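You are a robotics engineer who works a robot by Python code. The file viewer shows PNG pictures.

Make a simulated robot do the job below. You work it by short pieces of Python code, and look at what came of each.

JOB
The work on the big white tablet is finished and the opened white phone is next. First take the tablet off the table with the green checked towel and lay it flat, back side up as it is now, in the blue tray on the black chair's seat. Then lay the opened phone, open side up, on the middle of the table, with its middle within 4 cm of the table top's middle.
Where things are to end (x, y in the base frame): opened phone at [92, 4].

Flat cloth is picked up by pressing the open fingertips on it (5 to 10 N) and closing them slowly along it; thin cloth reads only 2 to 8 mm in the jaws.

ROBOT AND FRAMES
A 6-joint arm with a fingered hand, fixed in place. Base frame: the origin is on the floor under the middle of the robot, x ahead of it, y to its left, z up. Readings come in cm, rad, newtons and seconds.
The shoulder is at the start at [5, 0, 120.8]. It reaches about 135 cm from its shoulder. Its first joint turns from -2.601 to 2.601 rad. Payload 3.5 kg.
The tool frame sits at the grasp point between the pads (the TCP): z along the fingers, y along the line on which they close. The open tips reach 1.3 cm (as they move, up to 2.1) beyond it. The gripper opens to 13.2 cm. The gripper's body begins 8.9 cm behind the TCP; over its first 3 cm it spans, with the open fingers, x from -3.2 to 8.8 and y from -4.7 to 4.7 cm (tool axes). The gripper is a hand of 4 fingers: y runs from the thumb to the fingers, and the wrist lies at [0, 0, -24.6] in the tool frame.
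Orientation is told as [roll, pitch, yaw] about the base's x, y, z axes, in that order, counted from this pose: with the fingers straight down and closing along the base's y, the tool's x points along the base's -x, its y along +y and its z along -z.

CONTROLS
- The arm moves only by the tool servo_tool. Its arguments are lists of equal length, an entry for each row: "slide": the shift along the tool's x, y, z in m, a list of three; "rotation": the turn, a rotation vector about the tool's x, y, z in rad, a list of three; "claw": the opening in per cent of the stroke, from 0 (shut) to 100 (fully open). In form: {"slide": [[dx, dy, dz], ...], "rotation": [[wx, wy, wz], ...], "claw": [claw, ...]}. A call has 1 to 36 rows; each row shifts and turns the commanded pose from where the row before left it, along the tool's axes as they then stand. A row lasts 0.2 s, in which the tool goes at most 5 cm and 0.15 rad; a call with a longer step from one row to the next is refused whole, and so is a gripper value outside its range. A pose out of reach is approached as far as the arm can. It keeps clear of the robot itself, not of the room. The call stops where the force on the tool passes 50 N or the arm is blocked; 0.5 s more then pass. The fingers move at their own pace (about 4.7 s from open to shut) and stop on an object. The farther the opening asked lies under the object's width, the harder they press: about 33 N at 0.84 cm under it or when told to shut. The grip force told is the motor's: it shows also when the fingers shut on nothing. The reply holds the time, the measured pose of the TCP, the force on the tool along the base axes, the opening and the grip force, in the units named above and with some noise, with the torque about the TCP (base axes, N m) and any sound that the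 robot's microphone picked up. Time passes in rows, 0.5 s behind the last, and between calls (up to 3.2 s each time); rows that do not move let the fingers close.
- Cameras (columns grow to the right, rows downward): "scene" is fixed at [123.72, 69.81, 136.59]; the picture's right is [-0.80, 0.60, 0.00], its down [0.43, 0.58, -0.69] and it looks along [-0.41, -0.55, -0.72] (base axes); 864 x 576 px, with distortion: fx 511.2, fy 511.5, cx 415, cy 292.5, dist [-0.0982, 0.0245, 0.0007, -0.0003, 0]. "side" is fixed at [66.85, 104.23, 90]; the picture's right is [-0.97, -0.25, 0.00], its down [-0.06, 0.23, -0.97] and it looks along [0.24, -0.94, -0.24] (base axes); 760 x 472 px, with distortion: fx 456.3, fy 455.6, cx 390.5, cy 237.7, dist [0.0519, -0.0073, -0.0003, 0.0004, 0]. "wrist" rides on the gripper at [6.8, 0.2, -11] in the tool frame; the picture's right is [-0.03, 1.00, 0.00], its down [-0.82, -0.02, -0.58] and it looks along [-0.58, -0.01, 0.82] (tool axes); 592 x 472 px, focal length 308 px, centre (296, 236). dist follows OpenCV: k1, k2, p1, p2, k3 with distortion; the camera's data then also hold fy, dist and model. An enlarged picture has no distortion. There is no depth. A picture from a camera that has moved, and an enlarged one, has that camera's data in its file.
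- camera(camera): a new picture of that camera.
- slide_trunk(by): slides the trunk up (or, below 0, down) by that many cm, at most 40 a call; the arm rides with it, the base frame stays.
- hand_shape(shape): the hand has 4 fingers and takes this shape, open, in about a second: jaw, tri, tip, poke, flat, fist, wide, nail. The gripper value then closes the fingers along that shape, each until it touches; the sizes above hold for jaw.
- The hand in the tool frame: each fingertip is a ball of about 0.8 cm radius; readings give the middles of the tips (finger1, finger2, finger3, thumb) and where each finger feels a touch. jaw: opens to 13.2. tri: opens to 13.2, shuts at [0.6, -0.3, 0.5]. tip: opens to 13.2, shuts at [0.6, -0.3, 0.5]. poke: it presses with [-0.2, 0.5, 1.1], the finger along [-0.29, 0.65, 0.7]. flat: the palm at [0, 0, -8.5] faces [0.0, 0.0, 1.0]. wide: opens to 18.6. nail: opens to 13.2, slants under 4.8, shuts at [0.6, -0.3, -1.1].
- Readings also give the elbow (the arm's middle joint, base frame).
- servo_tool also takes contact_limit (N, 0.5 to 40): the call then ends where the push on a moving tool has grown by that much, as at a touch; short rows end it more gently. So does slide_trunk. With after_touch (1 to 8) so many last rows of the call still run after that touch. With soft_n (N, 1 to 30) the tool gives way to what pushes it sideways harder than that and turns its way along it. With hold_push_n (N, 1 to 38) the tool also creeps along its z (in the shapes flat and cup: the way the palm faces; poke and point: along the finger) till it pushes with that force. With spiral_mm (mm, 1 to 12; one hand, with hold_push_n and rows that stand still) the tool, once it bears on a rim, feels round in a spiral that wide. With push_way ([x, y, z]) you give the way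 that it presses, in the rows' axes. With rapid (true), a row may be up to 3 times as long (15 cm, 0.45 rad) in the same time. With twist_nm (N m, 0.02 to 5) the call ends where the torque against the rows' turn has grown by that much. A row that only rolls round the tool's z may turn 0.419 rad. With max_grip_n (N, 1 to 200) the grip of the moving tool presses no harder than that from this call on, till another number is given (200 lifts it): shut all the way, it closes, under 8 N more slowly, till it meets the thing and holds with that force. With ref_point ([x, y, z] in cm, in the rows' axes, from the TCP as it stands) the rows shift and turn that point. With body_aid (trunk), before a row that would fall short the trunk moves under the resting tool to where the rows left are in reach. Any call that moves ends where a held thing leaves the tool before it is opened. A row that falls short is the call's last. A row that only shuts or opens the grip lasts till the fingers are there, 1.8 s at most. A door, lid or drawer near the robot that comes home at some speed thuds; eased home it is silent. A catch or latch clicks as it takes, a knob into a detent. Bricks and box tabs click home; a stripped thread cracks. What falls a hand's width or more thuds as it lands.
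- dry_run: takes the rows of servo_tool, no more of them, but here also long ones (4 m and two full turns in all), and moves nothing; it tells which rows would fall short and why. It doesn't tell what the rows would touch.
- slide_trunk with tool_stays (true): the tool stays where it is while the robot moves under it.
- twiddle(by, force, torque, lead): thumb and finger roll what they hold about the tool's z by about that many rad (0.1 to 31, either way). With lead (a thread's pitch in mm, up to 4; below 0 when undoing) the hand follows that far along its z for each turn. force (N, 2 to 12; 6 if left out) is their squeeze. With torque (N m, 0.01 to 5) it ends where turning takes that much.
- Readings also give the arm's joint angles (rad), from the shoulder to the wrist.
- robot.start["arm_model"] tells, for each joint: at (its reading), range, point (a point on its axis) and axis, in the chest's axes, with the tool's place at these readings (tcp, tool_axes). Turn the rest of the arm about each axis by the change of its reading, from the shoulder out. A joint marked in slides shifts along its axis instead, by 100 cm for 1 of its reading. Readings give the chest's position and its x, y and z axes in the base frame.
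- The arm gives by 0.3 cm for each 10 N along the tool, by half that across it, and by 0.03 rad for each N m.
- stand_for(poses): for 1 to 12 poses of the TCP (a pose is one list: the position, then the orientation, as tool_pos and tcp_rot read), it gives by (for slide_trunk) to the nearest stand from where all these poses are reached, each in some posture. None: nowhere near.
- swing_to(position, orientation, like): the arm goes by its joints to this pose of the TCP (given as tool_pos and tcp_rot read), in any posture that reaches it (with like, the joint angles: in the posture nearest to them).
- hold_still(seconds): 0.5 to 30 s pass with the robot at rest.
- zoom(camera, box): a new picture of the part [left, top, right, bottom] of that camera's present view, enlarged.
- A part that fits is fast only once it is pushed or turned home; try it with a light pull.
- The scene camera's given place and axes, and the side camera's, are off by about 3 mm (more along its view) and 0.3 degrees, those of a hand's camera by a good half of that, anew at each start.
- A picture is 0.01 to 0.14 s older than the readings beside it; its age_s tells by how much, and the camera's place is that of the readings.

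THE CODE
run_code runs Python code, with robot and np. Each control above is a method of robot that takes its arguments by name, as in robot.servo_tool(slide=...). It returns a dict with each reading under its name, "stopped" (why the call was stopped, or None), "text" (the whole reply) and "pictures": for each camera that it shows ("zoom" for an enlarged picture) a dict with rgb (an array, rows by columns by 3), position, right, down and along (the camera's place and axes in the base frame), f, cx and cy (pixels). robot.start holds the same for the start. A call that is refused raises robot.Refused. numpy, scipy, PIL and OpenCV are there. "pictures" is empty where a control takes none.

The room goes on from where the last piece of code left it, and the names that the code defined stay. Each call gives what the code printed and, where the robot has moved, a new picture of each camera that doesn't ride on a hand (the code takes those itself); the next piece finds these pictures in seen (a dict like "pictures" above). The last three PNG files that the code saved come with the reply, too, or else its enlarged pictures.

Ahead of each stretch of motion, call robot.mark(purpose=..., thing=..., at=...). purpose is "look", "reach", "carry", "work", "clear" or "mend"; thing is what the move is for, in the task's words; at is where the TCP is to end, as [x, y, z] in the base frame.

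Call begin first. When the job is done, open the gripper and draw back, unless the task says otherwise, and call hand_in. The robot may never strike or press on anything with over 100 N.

Request:
begin()

```text
The code runs in /workdir/runs/start0.
t: 0.0
tool_pos: [72.52, 22.25, 96.13]
tcp_rot: [0.0, 0.0, 0.001]
ft_force: [-0.2, -0.7, 0.4]
wrist_torque: [0.0, 0.0, -0.02]
opening: 13.21
gripper_force: 0.2
shape: jaw
fingertips: [[1.81, 7.39, 0.51], [-1.77, 7.48, 0.39], [-1.74, -7.44, 0.51], [1.77, -7.47, 0.52]]
joint angles: [-0.319, 0.0, 0.115, 0.115, 0.0, -1.571, -1.251]
elbow: [62.92, 19.04, 121.05]
trunk travel left (down, up): [-87.3, 9.7]
chest position: [-0.06, 0.02, 120.86]
chest axes: [[1.0, 0.0, 0.0], [0.0, 1.0, 0.0], [0.0, 0.0, 1.0]]
at 0 s; pictures: scene, side
```

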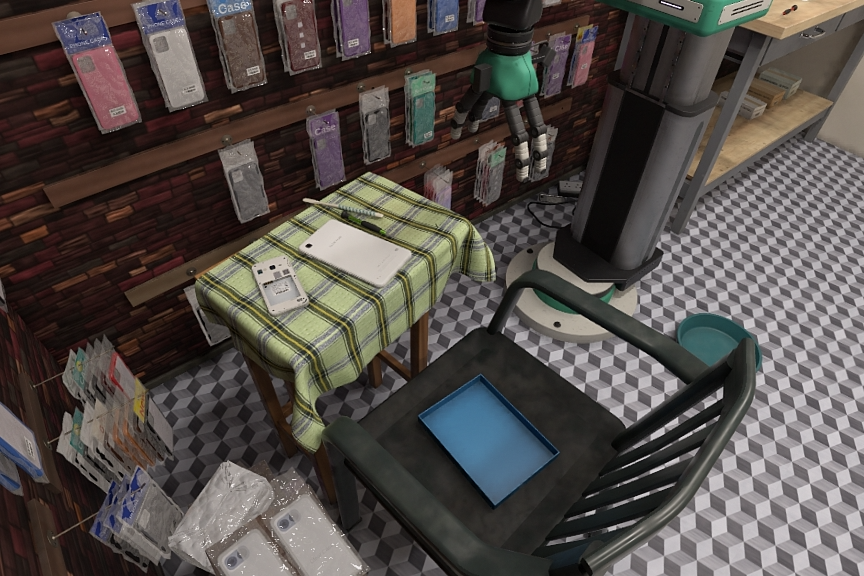

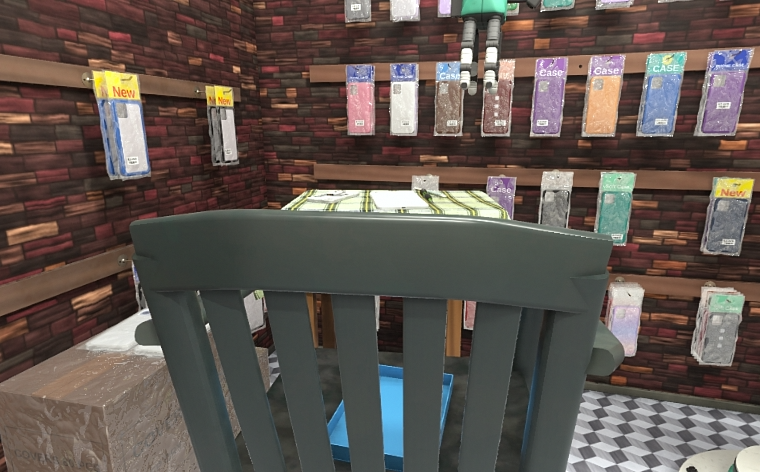

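```python
from PIL import Image
import cv2, json
print({k:v for k,v in robot.start.items() if k not in('pictures','text')})
print({k:{a:b for a,b in v.items() if a!='rgb'} for k,v in robot.start['pictures'].items()})
def save(p,n):
    Image.fromarray(np.asarray(p['rgb']).astype(np.uint8)).save(n)
z1=robot.zoom(camera='scene',box=[230,180,440,320])['pictures']['zoom'];save(z1,'z1.png')
z2=robot.zoom(camera='side',box=[270,150,520,250])['pictures']['zoom'];save(z2,'z2.png')
w0=robot.camera(camera='wrist')['pictures']['wrist'];save(w0,'w0.png')
for p in (z1,z2,w0): print({a:b for a,b in p.items() if a!='rgb'},p['rgb'].shape)
```

```text
{'stopped': None, 't': 0.0, 'tool_pos': [72.52, 22.25, 96.13], 'tcp_rot': [0.0, 0.0, 0.001], 'ft_force': [-0.2, -0.7, 0.4], 'wrist_torque': [0.0, 0.0, -0.02], 'opening': 13.21, 'gripper_force': 0.2, 'shape': 'jaw', 'fingertips': [[1.81, 7.39, 0.51], [-1.77, 7.48, 0.39], [-1.74, -7.44, 0.51], [1.77, -7.47, 0.52]], 'joint angles': [-0.319, 0.0, 0.115, 0.115, 0.0, -1.571, -1.251], 'elbow': [62.92, 19.04, 121.05], 'trunk travel left (down, up)': [-87.3, 9.7], 'chest position': [-0.06, 0.02, 120.86], 'chest axes': [[1.0, 0.0, 0.0], [0.0, 1.0, 0.0], [0.0, 0.0, 1.0]], 'arm_model': {'at': [-0.32009, 0.00017, 0.11519, 0.11519, -0.00017, -1.5708, -1.25053], 'range': [[-2.56563, 2.56563], [0.0, 0.0], [0.0, 0.31416], [0.0, 0.31416], [-2.86234, 2.86234], [-2.00713, 2.00713], [-3.00197, 3.00197]], 'point': [[5.0, 0.0, -11.0], [5.0, 0.0, 0.0], [50.11, 14.96, 0.0], [62.95, 19.21, 0.0], [62.95, 19.21, 0.0], [72.44, 22.36, 0.0], [72.44, 22.36, -6.5]], 'axis': [[0.0, 0.0, -1.0], [0.0, 0.0, 0.0], [0.9492, 0.3147, 0.0], [0.9492, 0.3147, 0.0], [0.9492, 0.3147, 0.0], [0.3147, -0.9492, 0.0001], [0.0, -0.0001, -1.0]], 'slides': [False, False, True, True, False, False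, False], 'tcp': [72.44, 22.36, -24.63], 'tool_axes': [[-1.0, 0.0, 0.0], [0.0, 1.0, -0.0001], [0.0, -0.0001, -1.0]]}}
{'scene': {'position': array([123.72,  69.81, 136.59]), 'right': array([-0.8035,  0.5952,  0.    ]), 'down': array([ 0.4311,  0.5819, -0.6896]), 'along': array([-0.4105, -0.5541, -0.7242]), 'f': 511.2, 'cx': 415.0, 'cy': 292.5, 'fy': 511.5, 'dist': array([-0.0982,  0.0245,  0.0007, -0.0003,  0.    ]), 'model': 'radial', 'age_s': 0.127}, 'wrist': {'position': array([ 65.61,  22.44, 107.29]), 'right': array([ 2.590e-02,  9.997e-01, -8.000e-04]), 'down': array([ 0.8154, -0.0207,  0.5785]), 'along': array([ 0.5783, -0.0156, -0.8156]), 'f': 307.5, 'cx': 296.0, 'cy': 236.0, 'age_s': 0.045}, 'side': {'position': array([ 66.85, 104.23,  90.  ]), 'right': array([-0.9684, -0.2495,  0.    ]), 'down': array([-0.0605,  0.2347, -0.9702]), 'along': array([ 0.2421, -0.9395, -0.2424]), 'f': 456.3, 'cx': 390.5, 'cy': 237.7, 'fy': 455.6, 'dist': array([ 0.0519, -0.0073, -0.0003,  0.0004,  0.    ]), 'model': 'radial', 'age_s': 0.068}}
{'position': array([123.72,  69.81, 136.59]), 'right': array([-0.8035,  0.5952,  0.    ]), 'down': array([ 0.4311,  0.5819, -0.6896]), 'along': array([-0.4105, -0.5541, -0.7242]), 'f': 2069.1, 'cx': 762.1, 'cy': 463.3, 'age_s': 0.127} (576, 864, 3)
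{'position': array([ 66.85, 104.23,  90.  ]), 'right': array([-0.9684, -0.2495,  0.    ]), 'down': array([-0.0605,  0.2347, -0.9702]), 'along': array([ 0.2421, -0.9395, -0.2424]), 'f': 1392.9, 'cx': 366.5, 'cy': 351.2, 'age_s': 0.068} (473, 760, 3)
{'position': array([ 65.61,  22.44, 107.29]), 'right': array([ 2.590e-02,  9.997e-01, -8.000e-04]), 'down': array([ 0.8154, -0.0207,  0.5785]), 'along': array([ 0.5783, -0.0156, -0.8156]), 'f': 307.5, 'cx': 296.0, 'cy': 236.0, 'age_s': 0.045} (472, 592, 3)
at 0 s; pictures: z1.png, z2.png, w0.png
```

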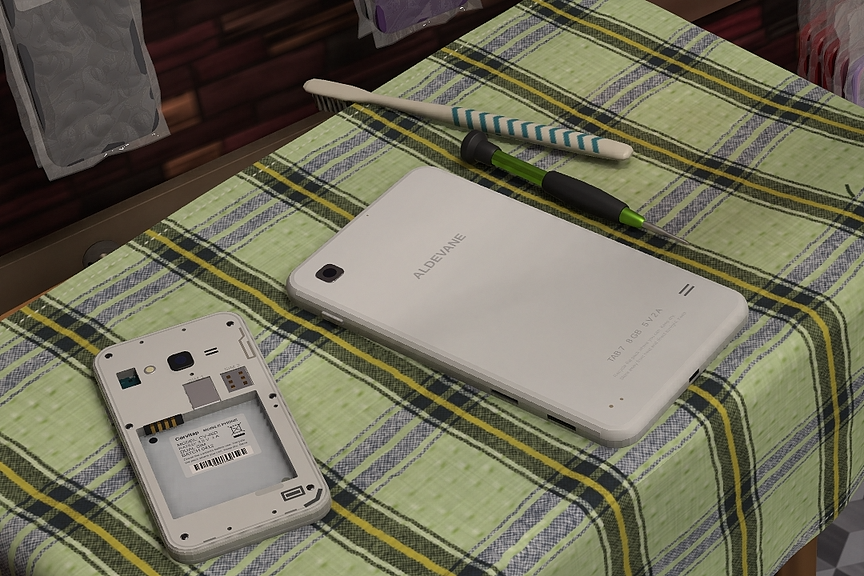

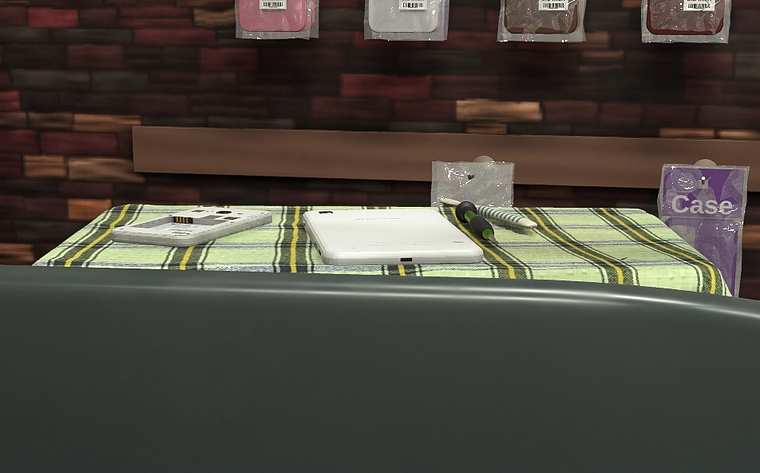

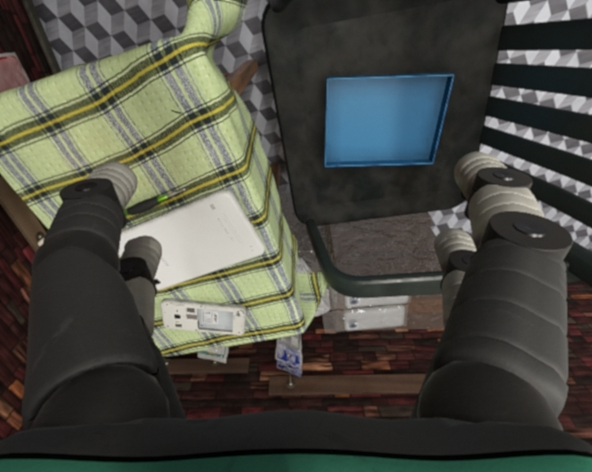

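```python
z3=robot.zoom(camera='scene',box=[285,190,425,295])['pictures']['zoom'];save(z3,'z3.png')
z4=robot.zoom(camera='side',box=[355,170,455,230])['pictures']['zoom'];save(z4,'z4.png')
z5=robot.zoom(camera='wrist',box=[110,170,310,350])['pictures']['zoom'];save(z5,'z5.png')
for p in (z3,z4,z5): print({a:b for a,b in p.items() if a!='rgb'},p['rgb'].shape)
```

```text
{'position': array([123.72,  69.81, 136.59]), 'right': array([-0.8035,  0.5952,  0.    ]), 'down': array([ 0.4311,  0.5819, -0.6896]), 'along': array([-0.4105, -0.5541, -0.7242]), 'f': 2777.4, 'cx': 761.4, 'cy': 562.4, 'age_s': 0.127} (576, 864, 3)
{'position': array([ 66.85, 104.23,  90.  ]), 'right': array([-0.9684, -0.2495,  0.    ]), 'down': array([-0.0605,  0.2347, -0.9702]), 'along': array([ 0.2421, -0.9395, -0.2424]), 'f': 3470.0, 'cx': 269.9, 'cy': 522.9, 'age_s': 0.068} (473, 760, 3)
{'position': array([ 65.61,  22.44, 107.29]), 'right': array([ 2.590e-02,  9.997e-01, -8.000e-04]), 'down': array([ 0.8154, -0.0207,  0.5785]), 'along': array([ 0.5783, -0.0156, -0.8156]), 'f': 806.4, 'cx': 521.5, 'cy': 173.1, 'age_s': 0.045} (472, 592, 3)
at 0 s; pictures: z3.png, z4.png, z5.png
```

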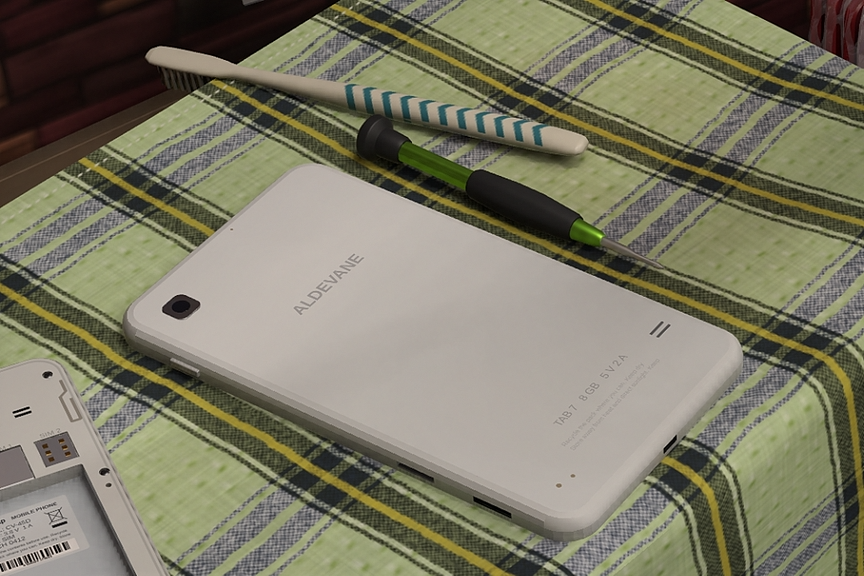

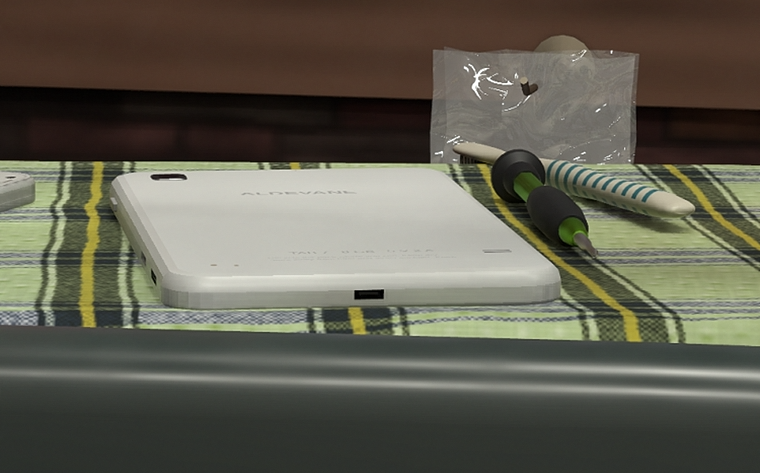

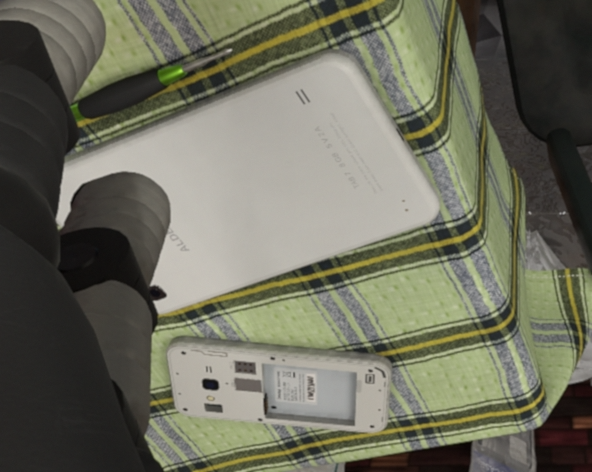

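```python
np.set_printoptions(precision=2,suppress=True,linewidth=150)
def ray(p,u,v):
    fy=p.get('fy',p['f'])
    if 'dist' in p:
        K=np.array([[p['f'],0,p['cx']],[0,fy,p['cy']],[0,0,1]])
        x,y=cv2.undistortPoints(np.array([[[u,v]]],float),K,np.array(p['dist']))[0,0]
    else:
        x,y=(u-p['cx'])/p['f'],(v-p['cy'])/fy
    d=np.array(p['along'])+x*np.array(p['right'])+y*np.array(p['down'])
    return np.array(p['position'],float),d/np.linalg.norm(d)
def tri(*obs):
    A=np.zeros((3,3));b=np.zeros(3);rs=[ray(*o) for o in obs]
    for o,d in rs:
        M=np.eye(3)-np.outer(d,d);A+=M;b+=M@o
    X=np.linalg.solve(A,b)
    return X,np.array([np.linalg.norm(np.cross(X-o,d)) for o,d in rs])
def onz(p,u,v,z):
    o,d=ray(p,u,v);return o+d*(z-o[2])/d[2]
def proj(p,X):
    X=np.atleast_2d(X)-p['position']
    x=X@p['right']/(X@p['along']);y=X@p['down']/(X@p['along'])
    if 'dist' in p:
        k1,k2,p1,p2,k3=p['dist'];r=x*x+y*y;s=1+k1*r+k2*r*r+k3*r**3
        x,y=x*s+2*p1*x*y+p2*(r+2*x*x),y*s+p1*(r+2*y*y)+2*p2*x*y
    return np.c_[p['cx']+p['f']*x,p['cy']+p.get('fy',p['f'])*y]
print('speaker',tri((z3,660,329),(z4,497,251),(z5,303,96)))
print('dot',tri((z3,558.5,485),(z4,213,264.5),(z5,407,210)))
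print('dot2',tri((z3,573,476),(z4,236,264.5),(z5,403,201)))
print('cam',tri((z3,181,306),(z4,169,176)))
print('usb',tri((z3,671,445),(z4,369,294)))
print('sdtip',tri((z3,667,270),(z4,597,256),(z5,233,50)))
print('tb',tri((z3,589,145),(z4,694,209)))
z6=robot.zoom(camera='scene',box=[400,365,580,515])['pictures']['zoom'];save(z6,'z6.png')
z7=robot.zoom(camera='side',box=[310,350,470,472])['pictures']['zoom'];save(z7,'z7.png')
z8=robot.zoom(camera='wrist',box=[305,55,475,190])['pictures']['zoom'];save(z8,'z8.png')
```

```text
speaker (array([84.46, 11.41, 74.12]), array([0.21, 0.13, 0.18]))
dot (array([91.38, 15.61, 74.15]), array([0.19, 0.12, 0.17]))
dot2 (array([90.77, 15.5 , 74.15]), array([0.17, 0.12, 0.14]))
cam (array([96.92,  0.49, 74.15]), array([0.1, 0.1]))
usb (array([87.07, 15.43, 73.48]), array([0.08, 0.08]))
sdtip (array([82.18,  8.49, 73.6 ]), array([0.16, 0.16, 0.14]))
tb (array([80.44,  0.94, 73.76]), array([0.18, 0.18]))
at 0 s; pictures: z6.png, z7.png, z8.png
```

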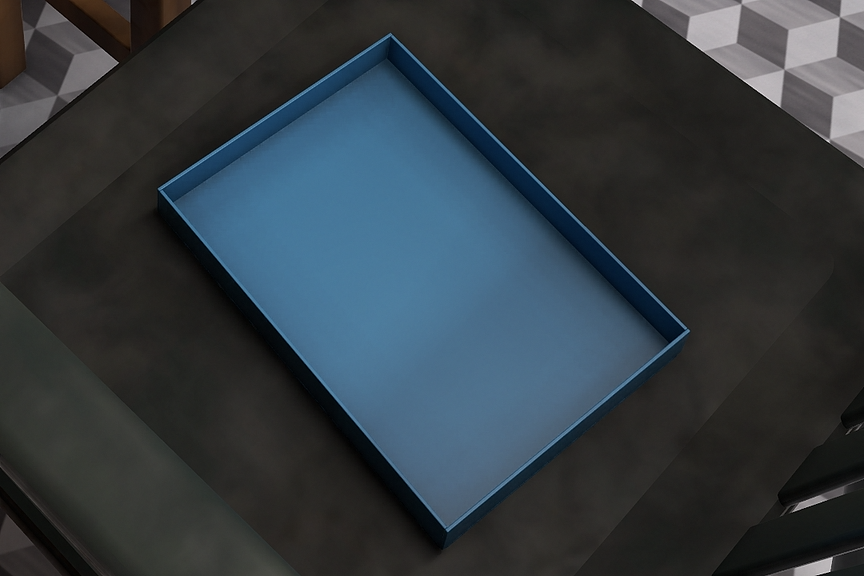

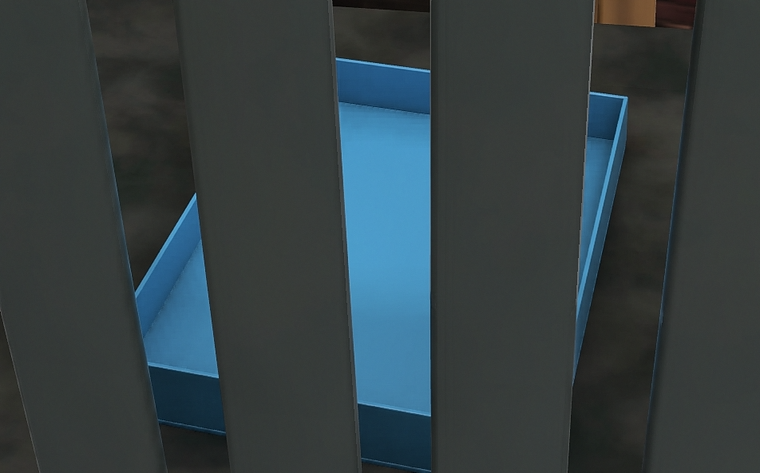

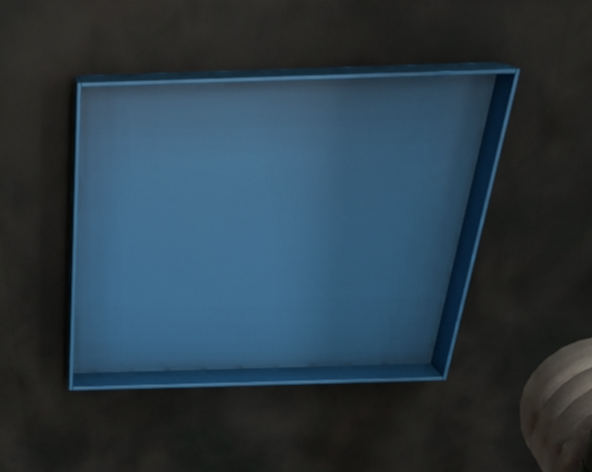

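```python
A=tri((z6,390,34),(z7,627,96),(z8,77,82));print(A)
B=tri((z6,689.5,331),(z8,519,69));print(B)
C=tri((z6,446,533),(z8,446,380));print(C)
D=tri((z6,158,189),(z8,69,390));print(D)
print('floorA',tri((z6,388,57),(z7,613,139)))
print('floorB',tri((z6,669,342),(z8,496,75)))
def ortho(p,x0,x1,y0,y1,z,s=20,grid=5):
    xs=np.arange(x0,x1,1/s);ys=np.arange(y1,y0,-1/s)
    X,Y=np.meshgrid(xs,ys)
    uv=proj(p,np.c_[X.ravel(),Y.ravel(),np.full(X.size,z)]).astype(np.float32)
    im=cv2.remap(np.asarray(p['rgb']).astype(np.uint8),uv[:,0].reshape(X.shape),uv[:,1].reshape(X.shape),cv2.INTER_CUBIC)
    if grid:
        for x in np.arange(np.ceil(x0/grid)*grid,x1,grid):
            cv2.putText(im,str(int(x)),(int((x-x0)*s)+2,12),0,0.45,(255,0,0),1)
            for y in np.arange(np.ceil(y0/grid)*grid,y1,grid):
                cv2.drawMarker(im,(int(round((x-x0)*s)),int(round((y1-y)*s))),(255,0,0),cv2.MARKER_CROSS,8,1)
        for y in np.arange(np.ceil(y0/grid)*grid,y1,grid):
            cv2.putText(im,str(int(y)),(2,int((y1-y)*s)-2),0,0.45,(255,0,0),1)
    return im
zt=robot.zoom(camera='scene',box=[190,160,500,380])['pictures']['zoom']
Image.fromarray(ortho(zt,60,125,-22,32,73.1,14)).save('o1.png')
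Image.fromarray(ortho(z1,76,112,-12,22,74.1,25)).save('o2.png')
```

```text
(array([74.74, 27.72, 44.93]), array([0.14, 0.08, 0.11]))
(array([74.73, 50.64, 45.15]), array([0.06, 0.06]))
(array([91.72, 50.76, 45.12]), array([0.11, 0.11]))
(array([91.76, 27.82, 45.1 ]), array([0.07, 0.07]))
floorA (array([75.08, 27.93, 42.84]), array([0.18, 0.18]))
floorB (array([75.22, 50.13, 43.68]), array([0.1, 0.1]))
at 0 s; pictures: o1.png, o2.png
```

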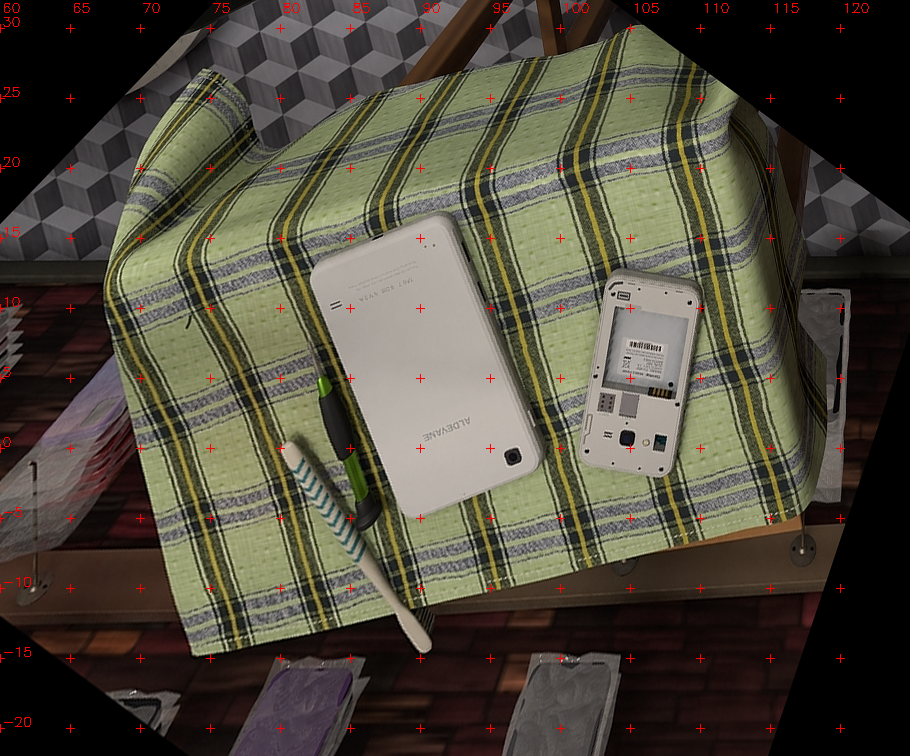

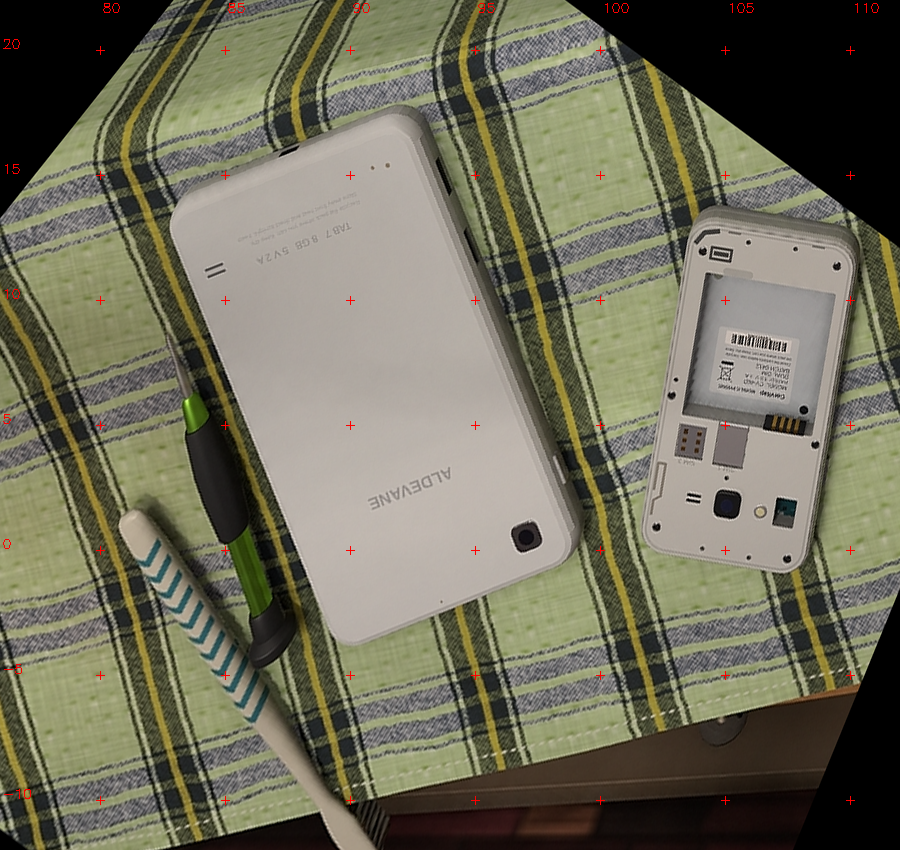

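```python
z9=robot.zoom(camera='scene',box=[470,250,770,450])['pictures']['zoom'];save(z9,'z9.png')
z10=robot.zoom(camera='side',box=[480,270,680,400])['pictures']['zoom'];save(z10,'z10.png')
z11=robot.zoom(camera='scene',box=[400,0,700,200])['pictures']['zoom'];save(z11,'z11.png')
```

```text
at 0 s; pictures: z9.png, z10.png, z11.png
```

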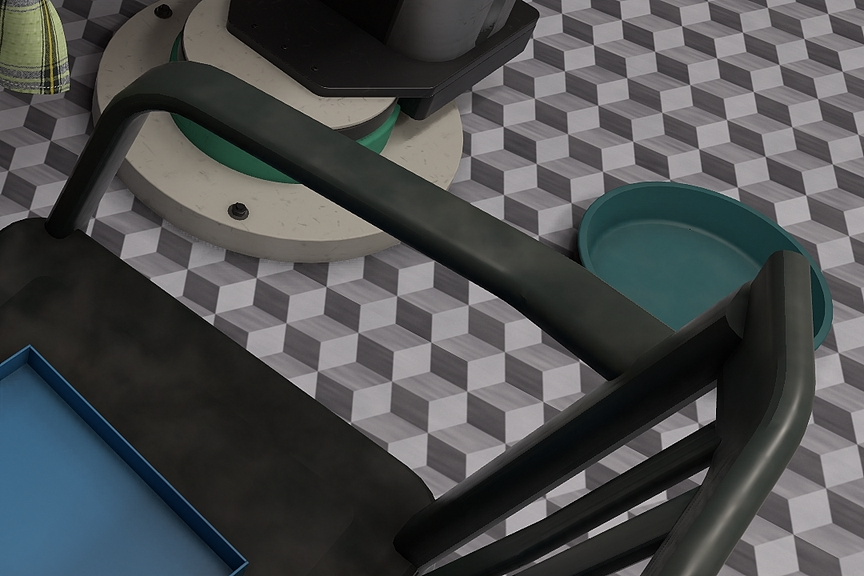

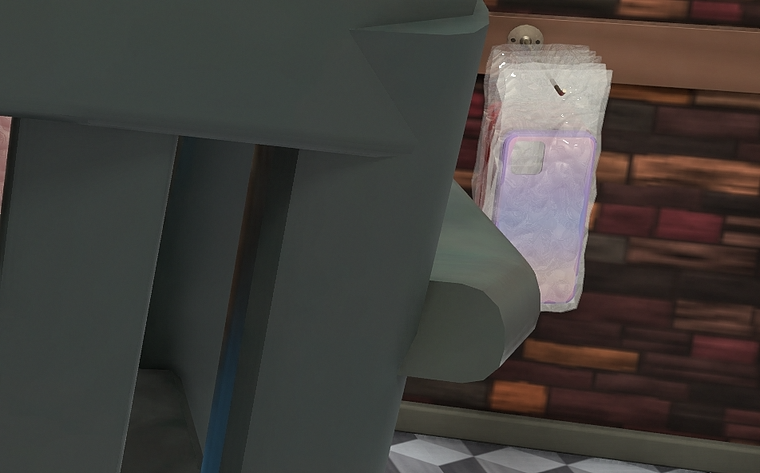

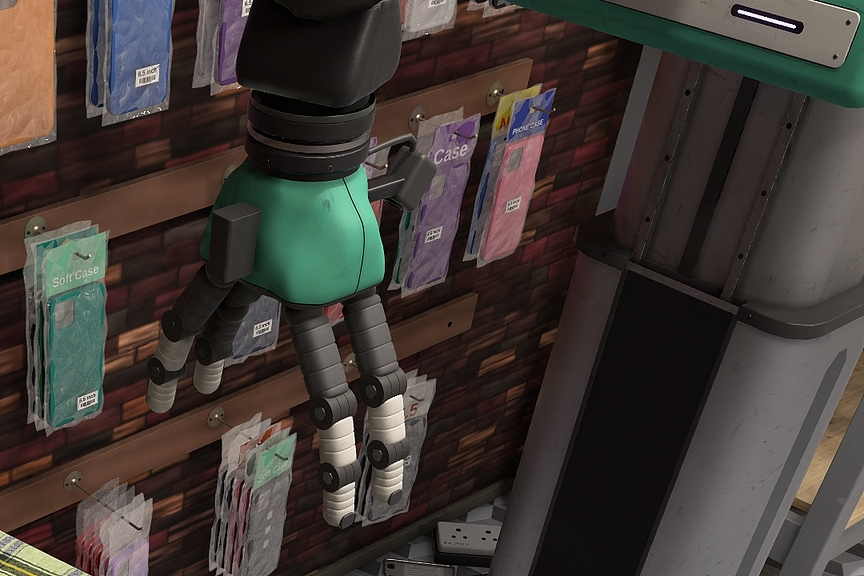

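```python
def plane(p,a,b):
    o,d1=ray(p,*a);_,d2=ray(p,*b);n=np.cross(d1,d2);return o,n/np.linalg.norm(n)
def onplane(p,u,v,pl):
    o,d=ray(p,u,v);return o+d*((pl[0]-o)@pl[1])/(d@pl[1])
pl=plane(z9,(260,90),(670,325))
for uv in [(455,181),(490,222),(525,262),(470,285)]: print(onplane(z10,*uv,pl))
sc=robot.start['pictures']['scene'];sd=robot.start['pictures']['side']
for z in (60,62,64,66):
    print(z,onz(z9,260,90,z),onz(z9,670,325,z),'| far',onz(sc,350,420,z),onz(sc,480,540,z),onz(w0,350,277,z),onz(w0,430,273,z))
print('back top',tri((z9,790,252),(sd,612,237)))
za=robot.zoom(camera='wrist',box=[280,190,480,340])['pictures']['zoom'];save(za,'za.png')
zb=robot.zoom(camera='scene',box=[300,400,560,576])['pictures']['zoom'];save(zb,'zb.png')
zc=robot.zoom(camera='side',box=[420,0,560,110])['pictures']['zoom'];save(zc,'zc.png')
```

```text
[52.49 34.35 61.28]
[51.76 37.83 61.13]
[50.94 40.32 60.72]
[59.22 69.66 73.52]
60 [52.33 27.33 60.  ] [47.14 58.99 60.  ] | far [106.7   28.48  60.  ] [102.04  56.28  60.  ] [109.89  32.5   60.  ] [109.18  48.9   60.  ]
62 [54.19 28.43 62.  ] [49.14 59.27 62.  ] | far [107.14  29.56  62.  ] [102.61  56.63  62.  ] [108.02  32.08  62.  ] [107.34  47.78  62.  ]
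64 [56.06 29.54 64.  ] [51.14 59.56 64.  ] | far [107.59  30.64  64.  ] [103.17  56.98  64.  ] [106.14  31.65  64.  ] [105.5   46.66  64.  ]
66 [57.92 30.65 66.  ] [53.14 59.84 66.  ] | far [108.03  31.71  66.  ] [103.74  57.34  66.  ] [104.27  31.23  66.  ] [103.66  45.54  66.  ]
back top (array([58.28, 63.  , 80.52]), array([0.13, 0.13]))
at 0 s; pictures: za.png, zb.png, zc.png
```

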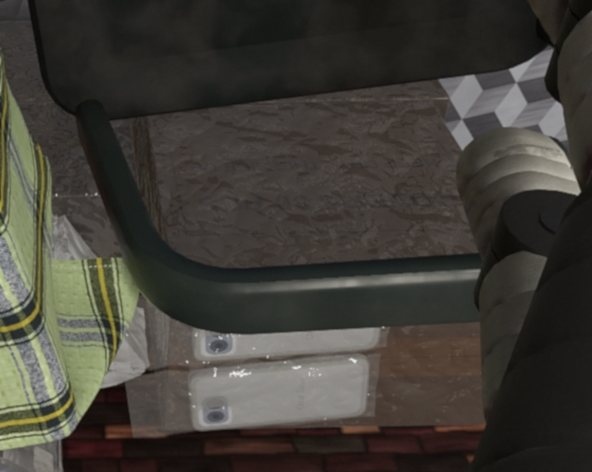

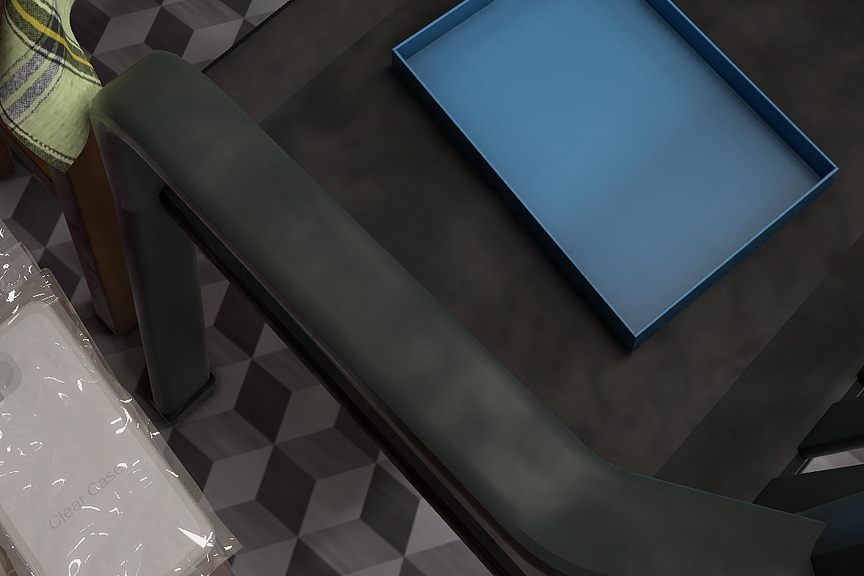

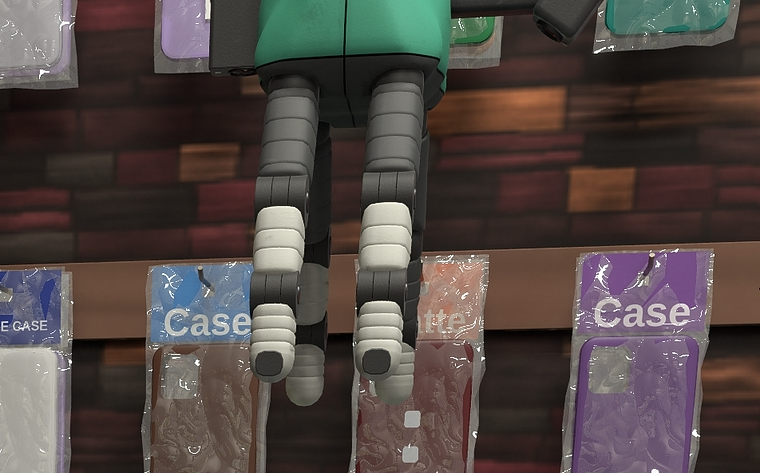

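```python
pts={'tip':tri((z3,667,270),(z4,597,256),(z5,233,50)),
'cone0':tri((z3,601,238),(z4,581,238),(z5,186,69)),
'cone1':tri((z3,577,229),(z4,572,230),(z5,158,78)),
'cap':tri((z3,378,139),(z4,518,175))}
for k,v in pts.items():print(k,v)
# cloth features
print('cloth',tri((z3,671,459),(z4,354,308)))
def ortho2(p,c,ang,z,wx,wy,s=40,grid=1):
    # right = short axis, up = long axis
    e1=np.array([np.cos(ang),np.sin(ang)]);e2=np.array([-np.sin(ang),np.cos(ang)])
    a=np.arange(-wx,wx,1/s);b=np.arange(wy,-wy,-1/s);A_,B_=np.meshgrid(a,b)
    P=np.array(c)+A_.reshape(-1,1)*e1+B_.reshape(-1,1)*e2
    uv=proj(p,np.c_[P,np.full(len(P),z)]).astype(np.float32)
    im=cv2.remap(np.asarray(p['rgb']).astype(np.uint8),uv[:,0].reshape(A_.shape),uv[:,1].reshape(A_.shape),cv2.INTER_CUBIC)
    for x in range(-int(wx),int(wx)+1,grid):
        cv2.putText(im,str(x),(int((x+wx)*s)-5,12),0,0.4,(255,0,0),1)
        for y in range(-int(wy),int(wy)+1,grid):
            cv2.circle(im,(int(round((x+wx)*s)),int(round((wy-y)*s))),1 if x and y else 2,(255,0,0),-1)
    for y in range(-int(wy),int(wy)+1,grid): cv2.putText(im,str(y),(2,int((wy-y)*s)+4),0,0.4,(255,0,0),1)
    return im
tc=np.array([90.85,6.6]);ta=np.radians(22)
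Image.fromarray(ortho2(z3,tc,ta,74.05,10,11)).save('o1.png')
Image.fromarray(ortho2(z5,tc,ta,74.05,10,11)).save('o2.png')
```

```text
tip (array([82.18,  8.49, 73.6 ]), array([0.16, 0.16, 0.14]))
cone0 (array([83.1 ,  5.96, 73.68]), array([0.29, 0.2 , 0.26]))
cone1 (array([83.5 ,  4.73, 73.67]), array([0.1 , 0.13, 0.06]))
cap (array([86.62, -3.67, 73.95]), array([0.12, 0.12]))
cloth (array([87.35, 15.77, 73.19]), array([0.02, 0.02]))
at 0 s; pictures: o1.png, o2.png
```

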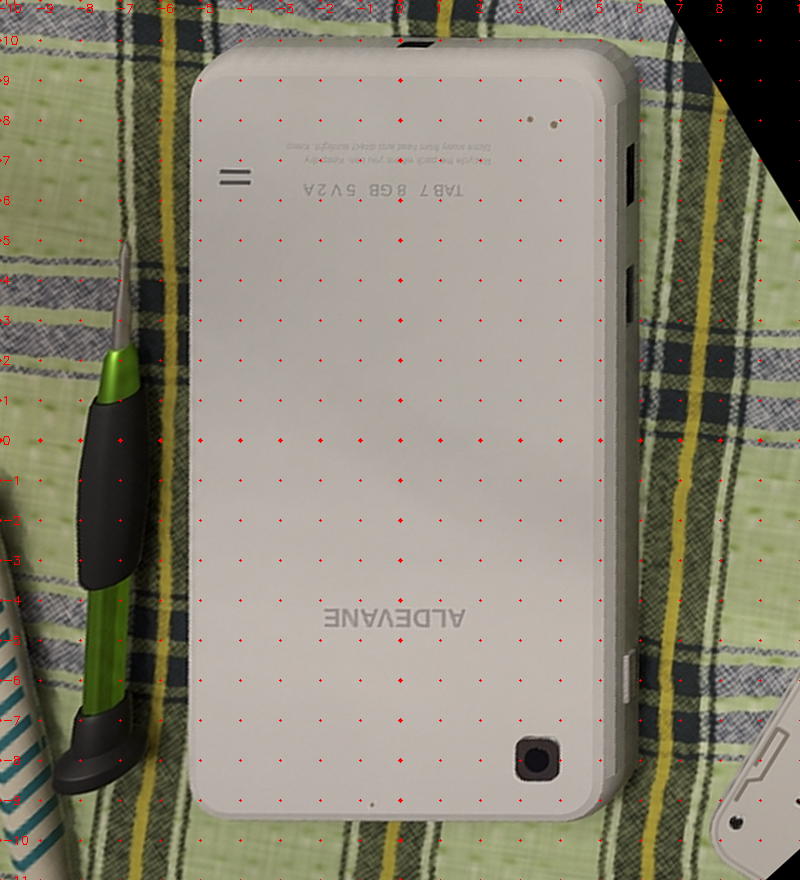

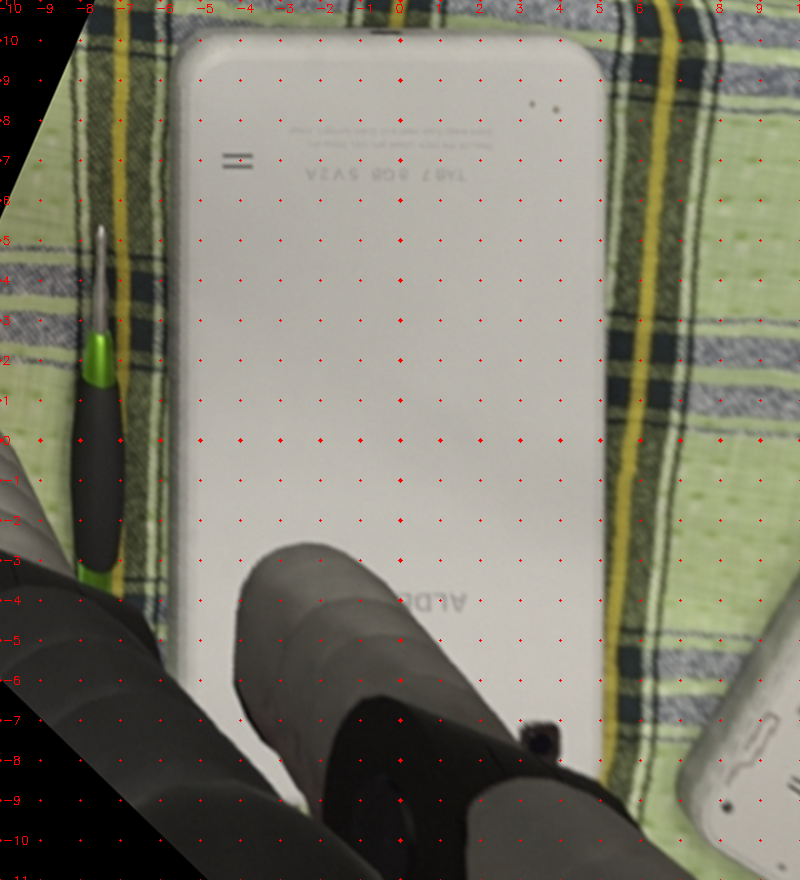

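```python
from scipy.spatial.transform import Rotation as Rot
R0=np.diag([-1.,1,-1])
def Rof(rpy): return Rot.from_euler('xyz',rpy).as_matrix()@R0
def rows_from(p,R,poses):
    S=[];W=[];p=np.array(p,float)
    for q,Q in poses:
        S.append((R.T@(np.array(q)-p)/100).tolist());W.append(Rot.from_matrix(R.T@Q).as_rotvec().tolist());p=np.array(q,float);R=Q
    return S,W
def ease(n):
    t=np.arange(1,n+1)/n;return 0.5-0.5*np.cos(np.pi*t)
def line(p0,r0,p1,r1,n):
    p0,p1,r0,r1=[np.array(a,float) for a in(p0,p1,r0,r1)]
    return [(p0+(p1-p0)*s,Rof(r0+(r1-r0)*s)) for s in ease(n)]
e1=np.array([np.cos(ta),np.sin(ta)]);e2=np.array([-np.sin(ta),np.cos(ta)])
g=tc+0.0*e1+4.6*e2;yawT=ta-np.pi/2;print(g,yawT)
p0=np.array([72.44,22.36,96.2])
S,W=rows_from(p0,Rof([0,0,0]),line(p0,[0,0,0],[*g,79],[0,0,yawT],14))
print(robot.dry_run(slide=S,rotation=W,claw=[88]*len(S))['text'])
print(robot.stand_for(poses=[[*g,75,0,0,yawT]])['text'])
print(robot.stand_for(poses=[[83.2,43.8,44.7,0,0,-np.pi/2]])['text'])
print(robot.stand_for(poses=[[106,6,75,0,0,np.radians(-100)]])['text'])
zd=robot.zoom(camera='side',box=[370,185,440,220])['pictures']['zoom'];save(zd,'zd.png')
```

```text
[89.13 10.87] -1.186823891356144
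would fall short: row 2, 3, 4, 5, 6, 7, 8, 9, 10, 11, 12, 13 (row 2: the arm can't take that pose from this posture; short by 1.1 cm and 0.052 rad; no clear posture reaches the last pose from here; with body_aid the robot looks for a place from which the rows are in reach)
fingertips at the last pose, as now bent (base frame): [[95.3, 15.3, 78.5], [96.7, 12.0, 78.5], [82.9, 6.4, 78.5], [81.6, 9.8, 78.5]]
by: None
by: None
by: None
at 0 s; pictures: scene, side, zd.png
```

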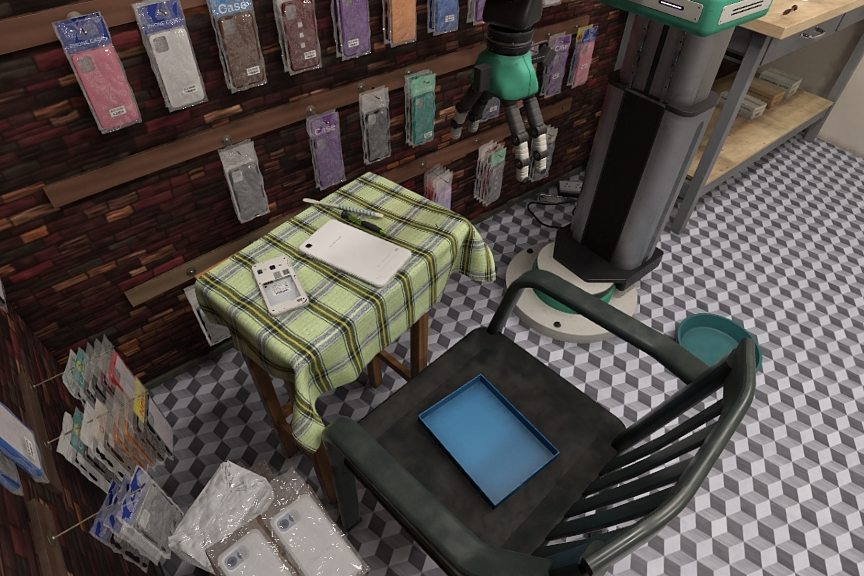

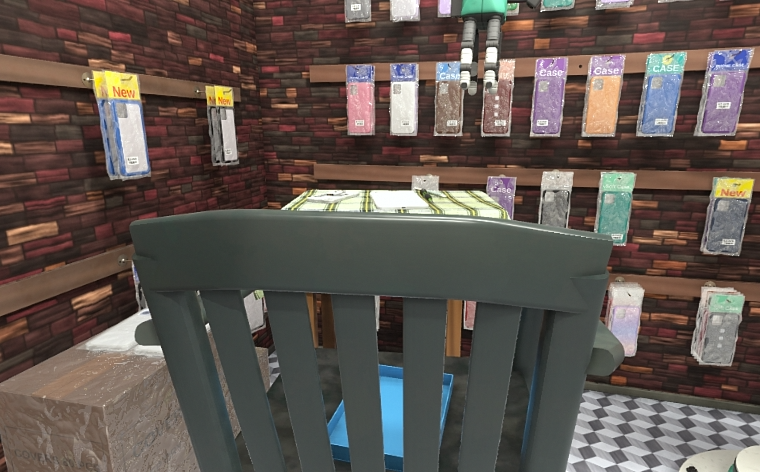

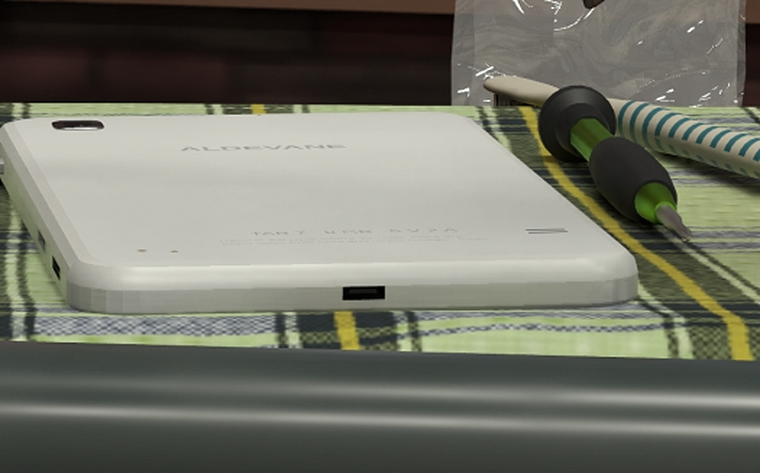

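```python
def dry(poses,p=p0,R=Rof([0,0,0])):
    S,W=rows_from(p,R,poses)
    return robot.dry_run(slide=S,rotation=W,claw=[88]*len(S))['text']
print('level',dry(line(p0,[0,0,0],[*g,96.2],[0,0,0],8)))
print('level+turn',dry(line(p0,[0,0,0],[*g,96.2],[0,0,yawT],14)))
print('turn',dry(line(p0,[0,0,0],p0,[0,0,yawT],14)))
for dz in (-0.5,-1,-2,-4,-8,-17,3):
    print('dz',dz,dry(line(p0,[0,0,0],p0+[0,0,dz],[0,0,0],8)))
for z in (96.2,95,91.2,86.2,80,76.2):
    print(z,robot.stand_for(poses=[[*g,z,0,0,yawT]])['text'])
```

```text
level every row is in reach
fingertips at the last pose, as now bent (base frame): [[87.3, 18.3, 95.7], [90.9, 18.3, 95.7], [90.9, 3.5, 95.7], [87.3, 3.5, 95.7]]
level+turn every row is in reach
fingertips at the last pose, as now bent (base frame): [[95.3, 15.3, 95.7], [96.7, 12.0, 95.7], [82.9, 6.4, 95.7], [81.6, 9.8, 95.7]]
turn every row is in reach
fingertips at the last pose, as now bent (base frame): [[78.6, 26.8, 95.7], [80.0, 23.5, 95.7], [66.3, 17.9, 95.7], [64.9, 21.3, 95.7]]
dz -0.5 every row is in reach
fingertips at the last pose, as now bent (base frame): [[70.6, 29.8, 95.2], [74.2, 29.8, 95.2], [74.2, 15.0, 95.2], [70.6, 15.0, 95.2]]
dz -1 would fall short: row 3, 5 (row 3: the arm can't take that pose from this posture; short by 0.3 cm and 0.0 rad; no clear posture reaches the last pose from here; with body_aid the robot looks for a place from which the rows are in reach)
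fingertips at the last pose, as now bent (base frame): [[70.6, 29.8, 94.7], [74.2, 29.8, 94.7], [74.2, 15.0, 94.7], [70.6, 15.0, 94.7]]
dz -2 would fall short: row 3, 4, 5, 6 (row 3: the arm can't take that pose from this posture; short by 0.3 cm and 0.0 rad; no clear posture reaches the last pose from here; with body_aid the robot looks for a place from which the rows are in reach)
fingertips at the last pose, as now bent (base frame): [[70.6, 29.8, 93.7], [74.2, 29.8, 93.7], [74.2, 15.0, 93.7], [70.6, 15.0, 93.7]]
dz -4 would fall short: row 2, 3, 4, 5, 6, 7 (row 2: the arm can't take that pose from this posture; short by 0.6 cm and 0.0 rad; no clear posture reaches the last pose from here; with body_aid the robot looks for a place from which the rows are in reach)
fingertips at the last pose, as now bent (base frame): [[70.6, 29.8, 91.7], [74.2, 29.8, 91.7], [74.2, 15.0, 91.7], [70.6, 15.0, 91.7]]
dz -8 would fall short: row 2, 3, 4, 5, 6, 7 (row 2: the arm can't take that pose from this posture; short by 0.9 cm and 0.0 rad; no clear posture reaches the last pose from here; with body_aid the robot looks for a place from which the rows are in reach)
fingertips at the last pose, as now bent (base frame): [[70.6, 29.8, 87.7], [74.2, 29.8, 87.7], [74.2, 15.0, 87.7], [70.6, 15.0, 87.7]]
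dz -17 would fall short: row 1, 2, 3, 4, 5, 6, 7, 8 (row 1: the arm can't take that pose from this posture; short by 0.6 cm and 0.0 rad; no clear posture reaches the last pose from here; with body_aid the robot looks for a place from which the rows are in reach)
fingertips at the last pose, as now bent (base frame): [[70.6, 29.8, 78.7], [74.2, 29.8, 78.7], [74.2, 15.0, 78.7], [70.6, 15.0, 78.7]]
dz 3 would fall short: row 2, 3, 4, 5, 6, 7 (row 2: the arm can't take that pose from this posture; short by 0.5 cm and 0.0 rad; no clear posture reaches the last pose from here; with body_aid the robot looks for a place from which the rows are in reach)
fingertips at the last pose, as now bent (base frame): [[70.6, 29.8, 98.7], [74.2, 29.8, 98.7], [74.2, 15.0, 98.7], [70.6, 15.0, 98.7]]
96.2 by: 0.0
95 by: None
91.2 by: None
86.2 by: -10.0
80 by: None
76.2 by: -20.0
at 0 s; pictures: scene, side
```

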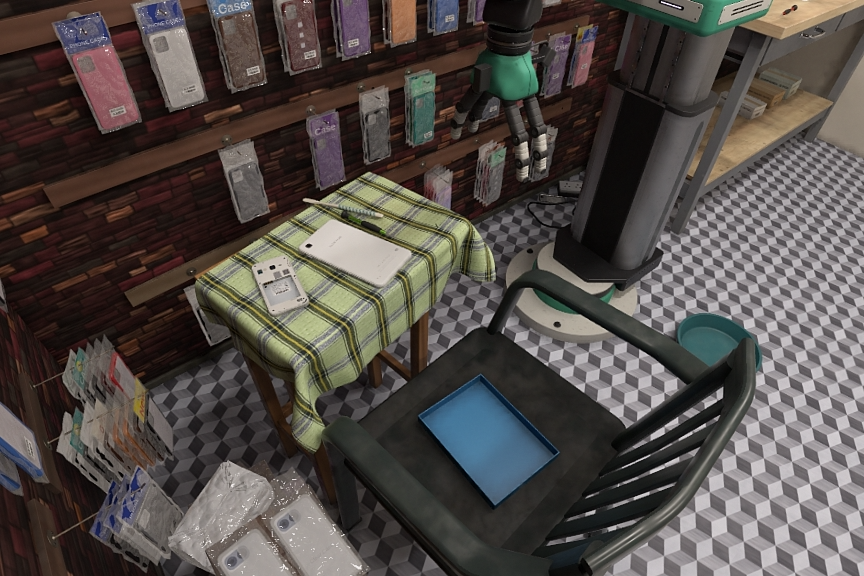

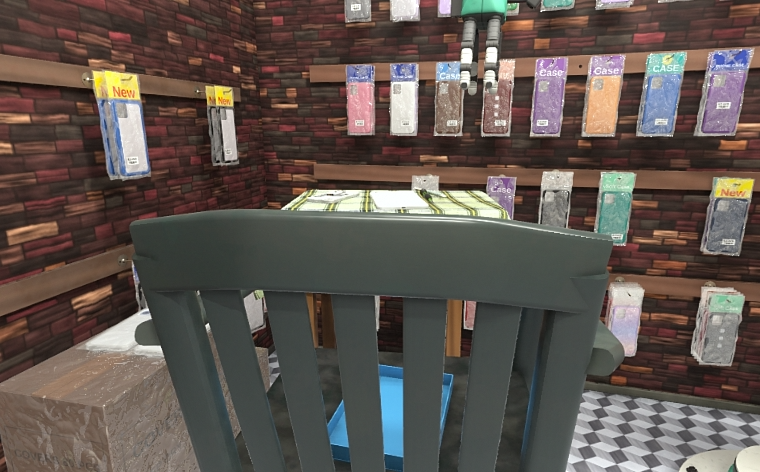

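```python
for st,n in ((0.002,36),(0.005,10),(0.01,10),(0.02,15)):
    print(st,robot.dry_run(slide=[[0,0,st]]*(n-2)+[[0,0,0]]*2,rotation=[[0,0,0]]*n,claw=[88]*n)['text'])
print(robot.dry_run(slide=[[0,0,0.15],[0,0,0]],rotation=[[0,0,0]]*2,claw=[88]*2)['text'])
```

```text
0.002 would fall short: row 2, 4, 6, 8, 10, 12, 14, 16, 18, 20, 22, 24, 26, 28, 30, 32, 34 (row 2: the arm can't take that pose from this posture; short by 0.4 cm and 0.0 rad; no clear posture reaches the last pose from here; with body_aid the robot looks for a place from which the rows are in reach)
fingertips at the last pose, as now bent (base frame): [[70.6, 29.8, 88.9], [74.2, 29.8, 88.9], [74.2, 15.0, 88.9], [70.6, 15.0, 88.9]]
0.005 would fall short: row 1, 2, 3, 4, 5, 6, 7, 8 (row 1: the arm can't take that pose from this posture; short by 0.5 cm and 0.0 rad; no clear posture reaches the last pose from here; with body_aid the robot looks for a place from which the rows are in reach)
fingertips at the last pose, as now bent (base frame): [[70.6, 29.8, 91.7], [74.2, 29.8, 91.7], [74.2, 15.0, 91.7], [70.6, 15.0, 91.7]]
0.01 would fall short: row 1, 2, 3, 4, 5, 6, 7, 8 (row 1: the arm can't take that pose from this posture; short by 1.0 cm and 0.0 rad; no clear posture reaches the last pose from here; with body_aid the robot looks for a place from which the rows are in reach)
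fingertips at the last pose, as now bent (base frame): [[70.6, 29.8, 87.7], [74.2, 29.8, 87.7], [74.2, 15.0, 87.7], [70.6, 15.0, 87.7]]
0.02 would fall short: row 1, 2, 3, 4, 5, 6, 7, 8, 9, 10, 11, 12, 13 (row 1: the arm can't take that pose from this posture; short by 2.0 cm and 0.0 rad; no clear posture reaches the last pose from here; with body_aid the robot looks for a place from which the rows are in reach)
fingertips at the last pose, as now bent (base frame): [[70.6, 29.8, 69.7], [74.2, 29.8, 69.7], [74.2, 15.0, 69.7], [70.6, 15.0, 69.7]]
would fall short: row 1, 2 (row 1: the arm can't take that pose from this posture; short by 14.9 cm and 0.0 rad; the last pose is in reach with the trunk moved by -15.0 cm; with body_aid the robot looks for a place from which the rows are in reach)
fingertips at the last pose, as now bent (base frame): [[70.6, 29.8, 80.7], [74.2, 29.8, 80.7], [74.2, 15.0, 80.7], [70.6, 15.0, 80.7]]
at 0 s; pictures: scene, side
```

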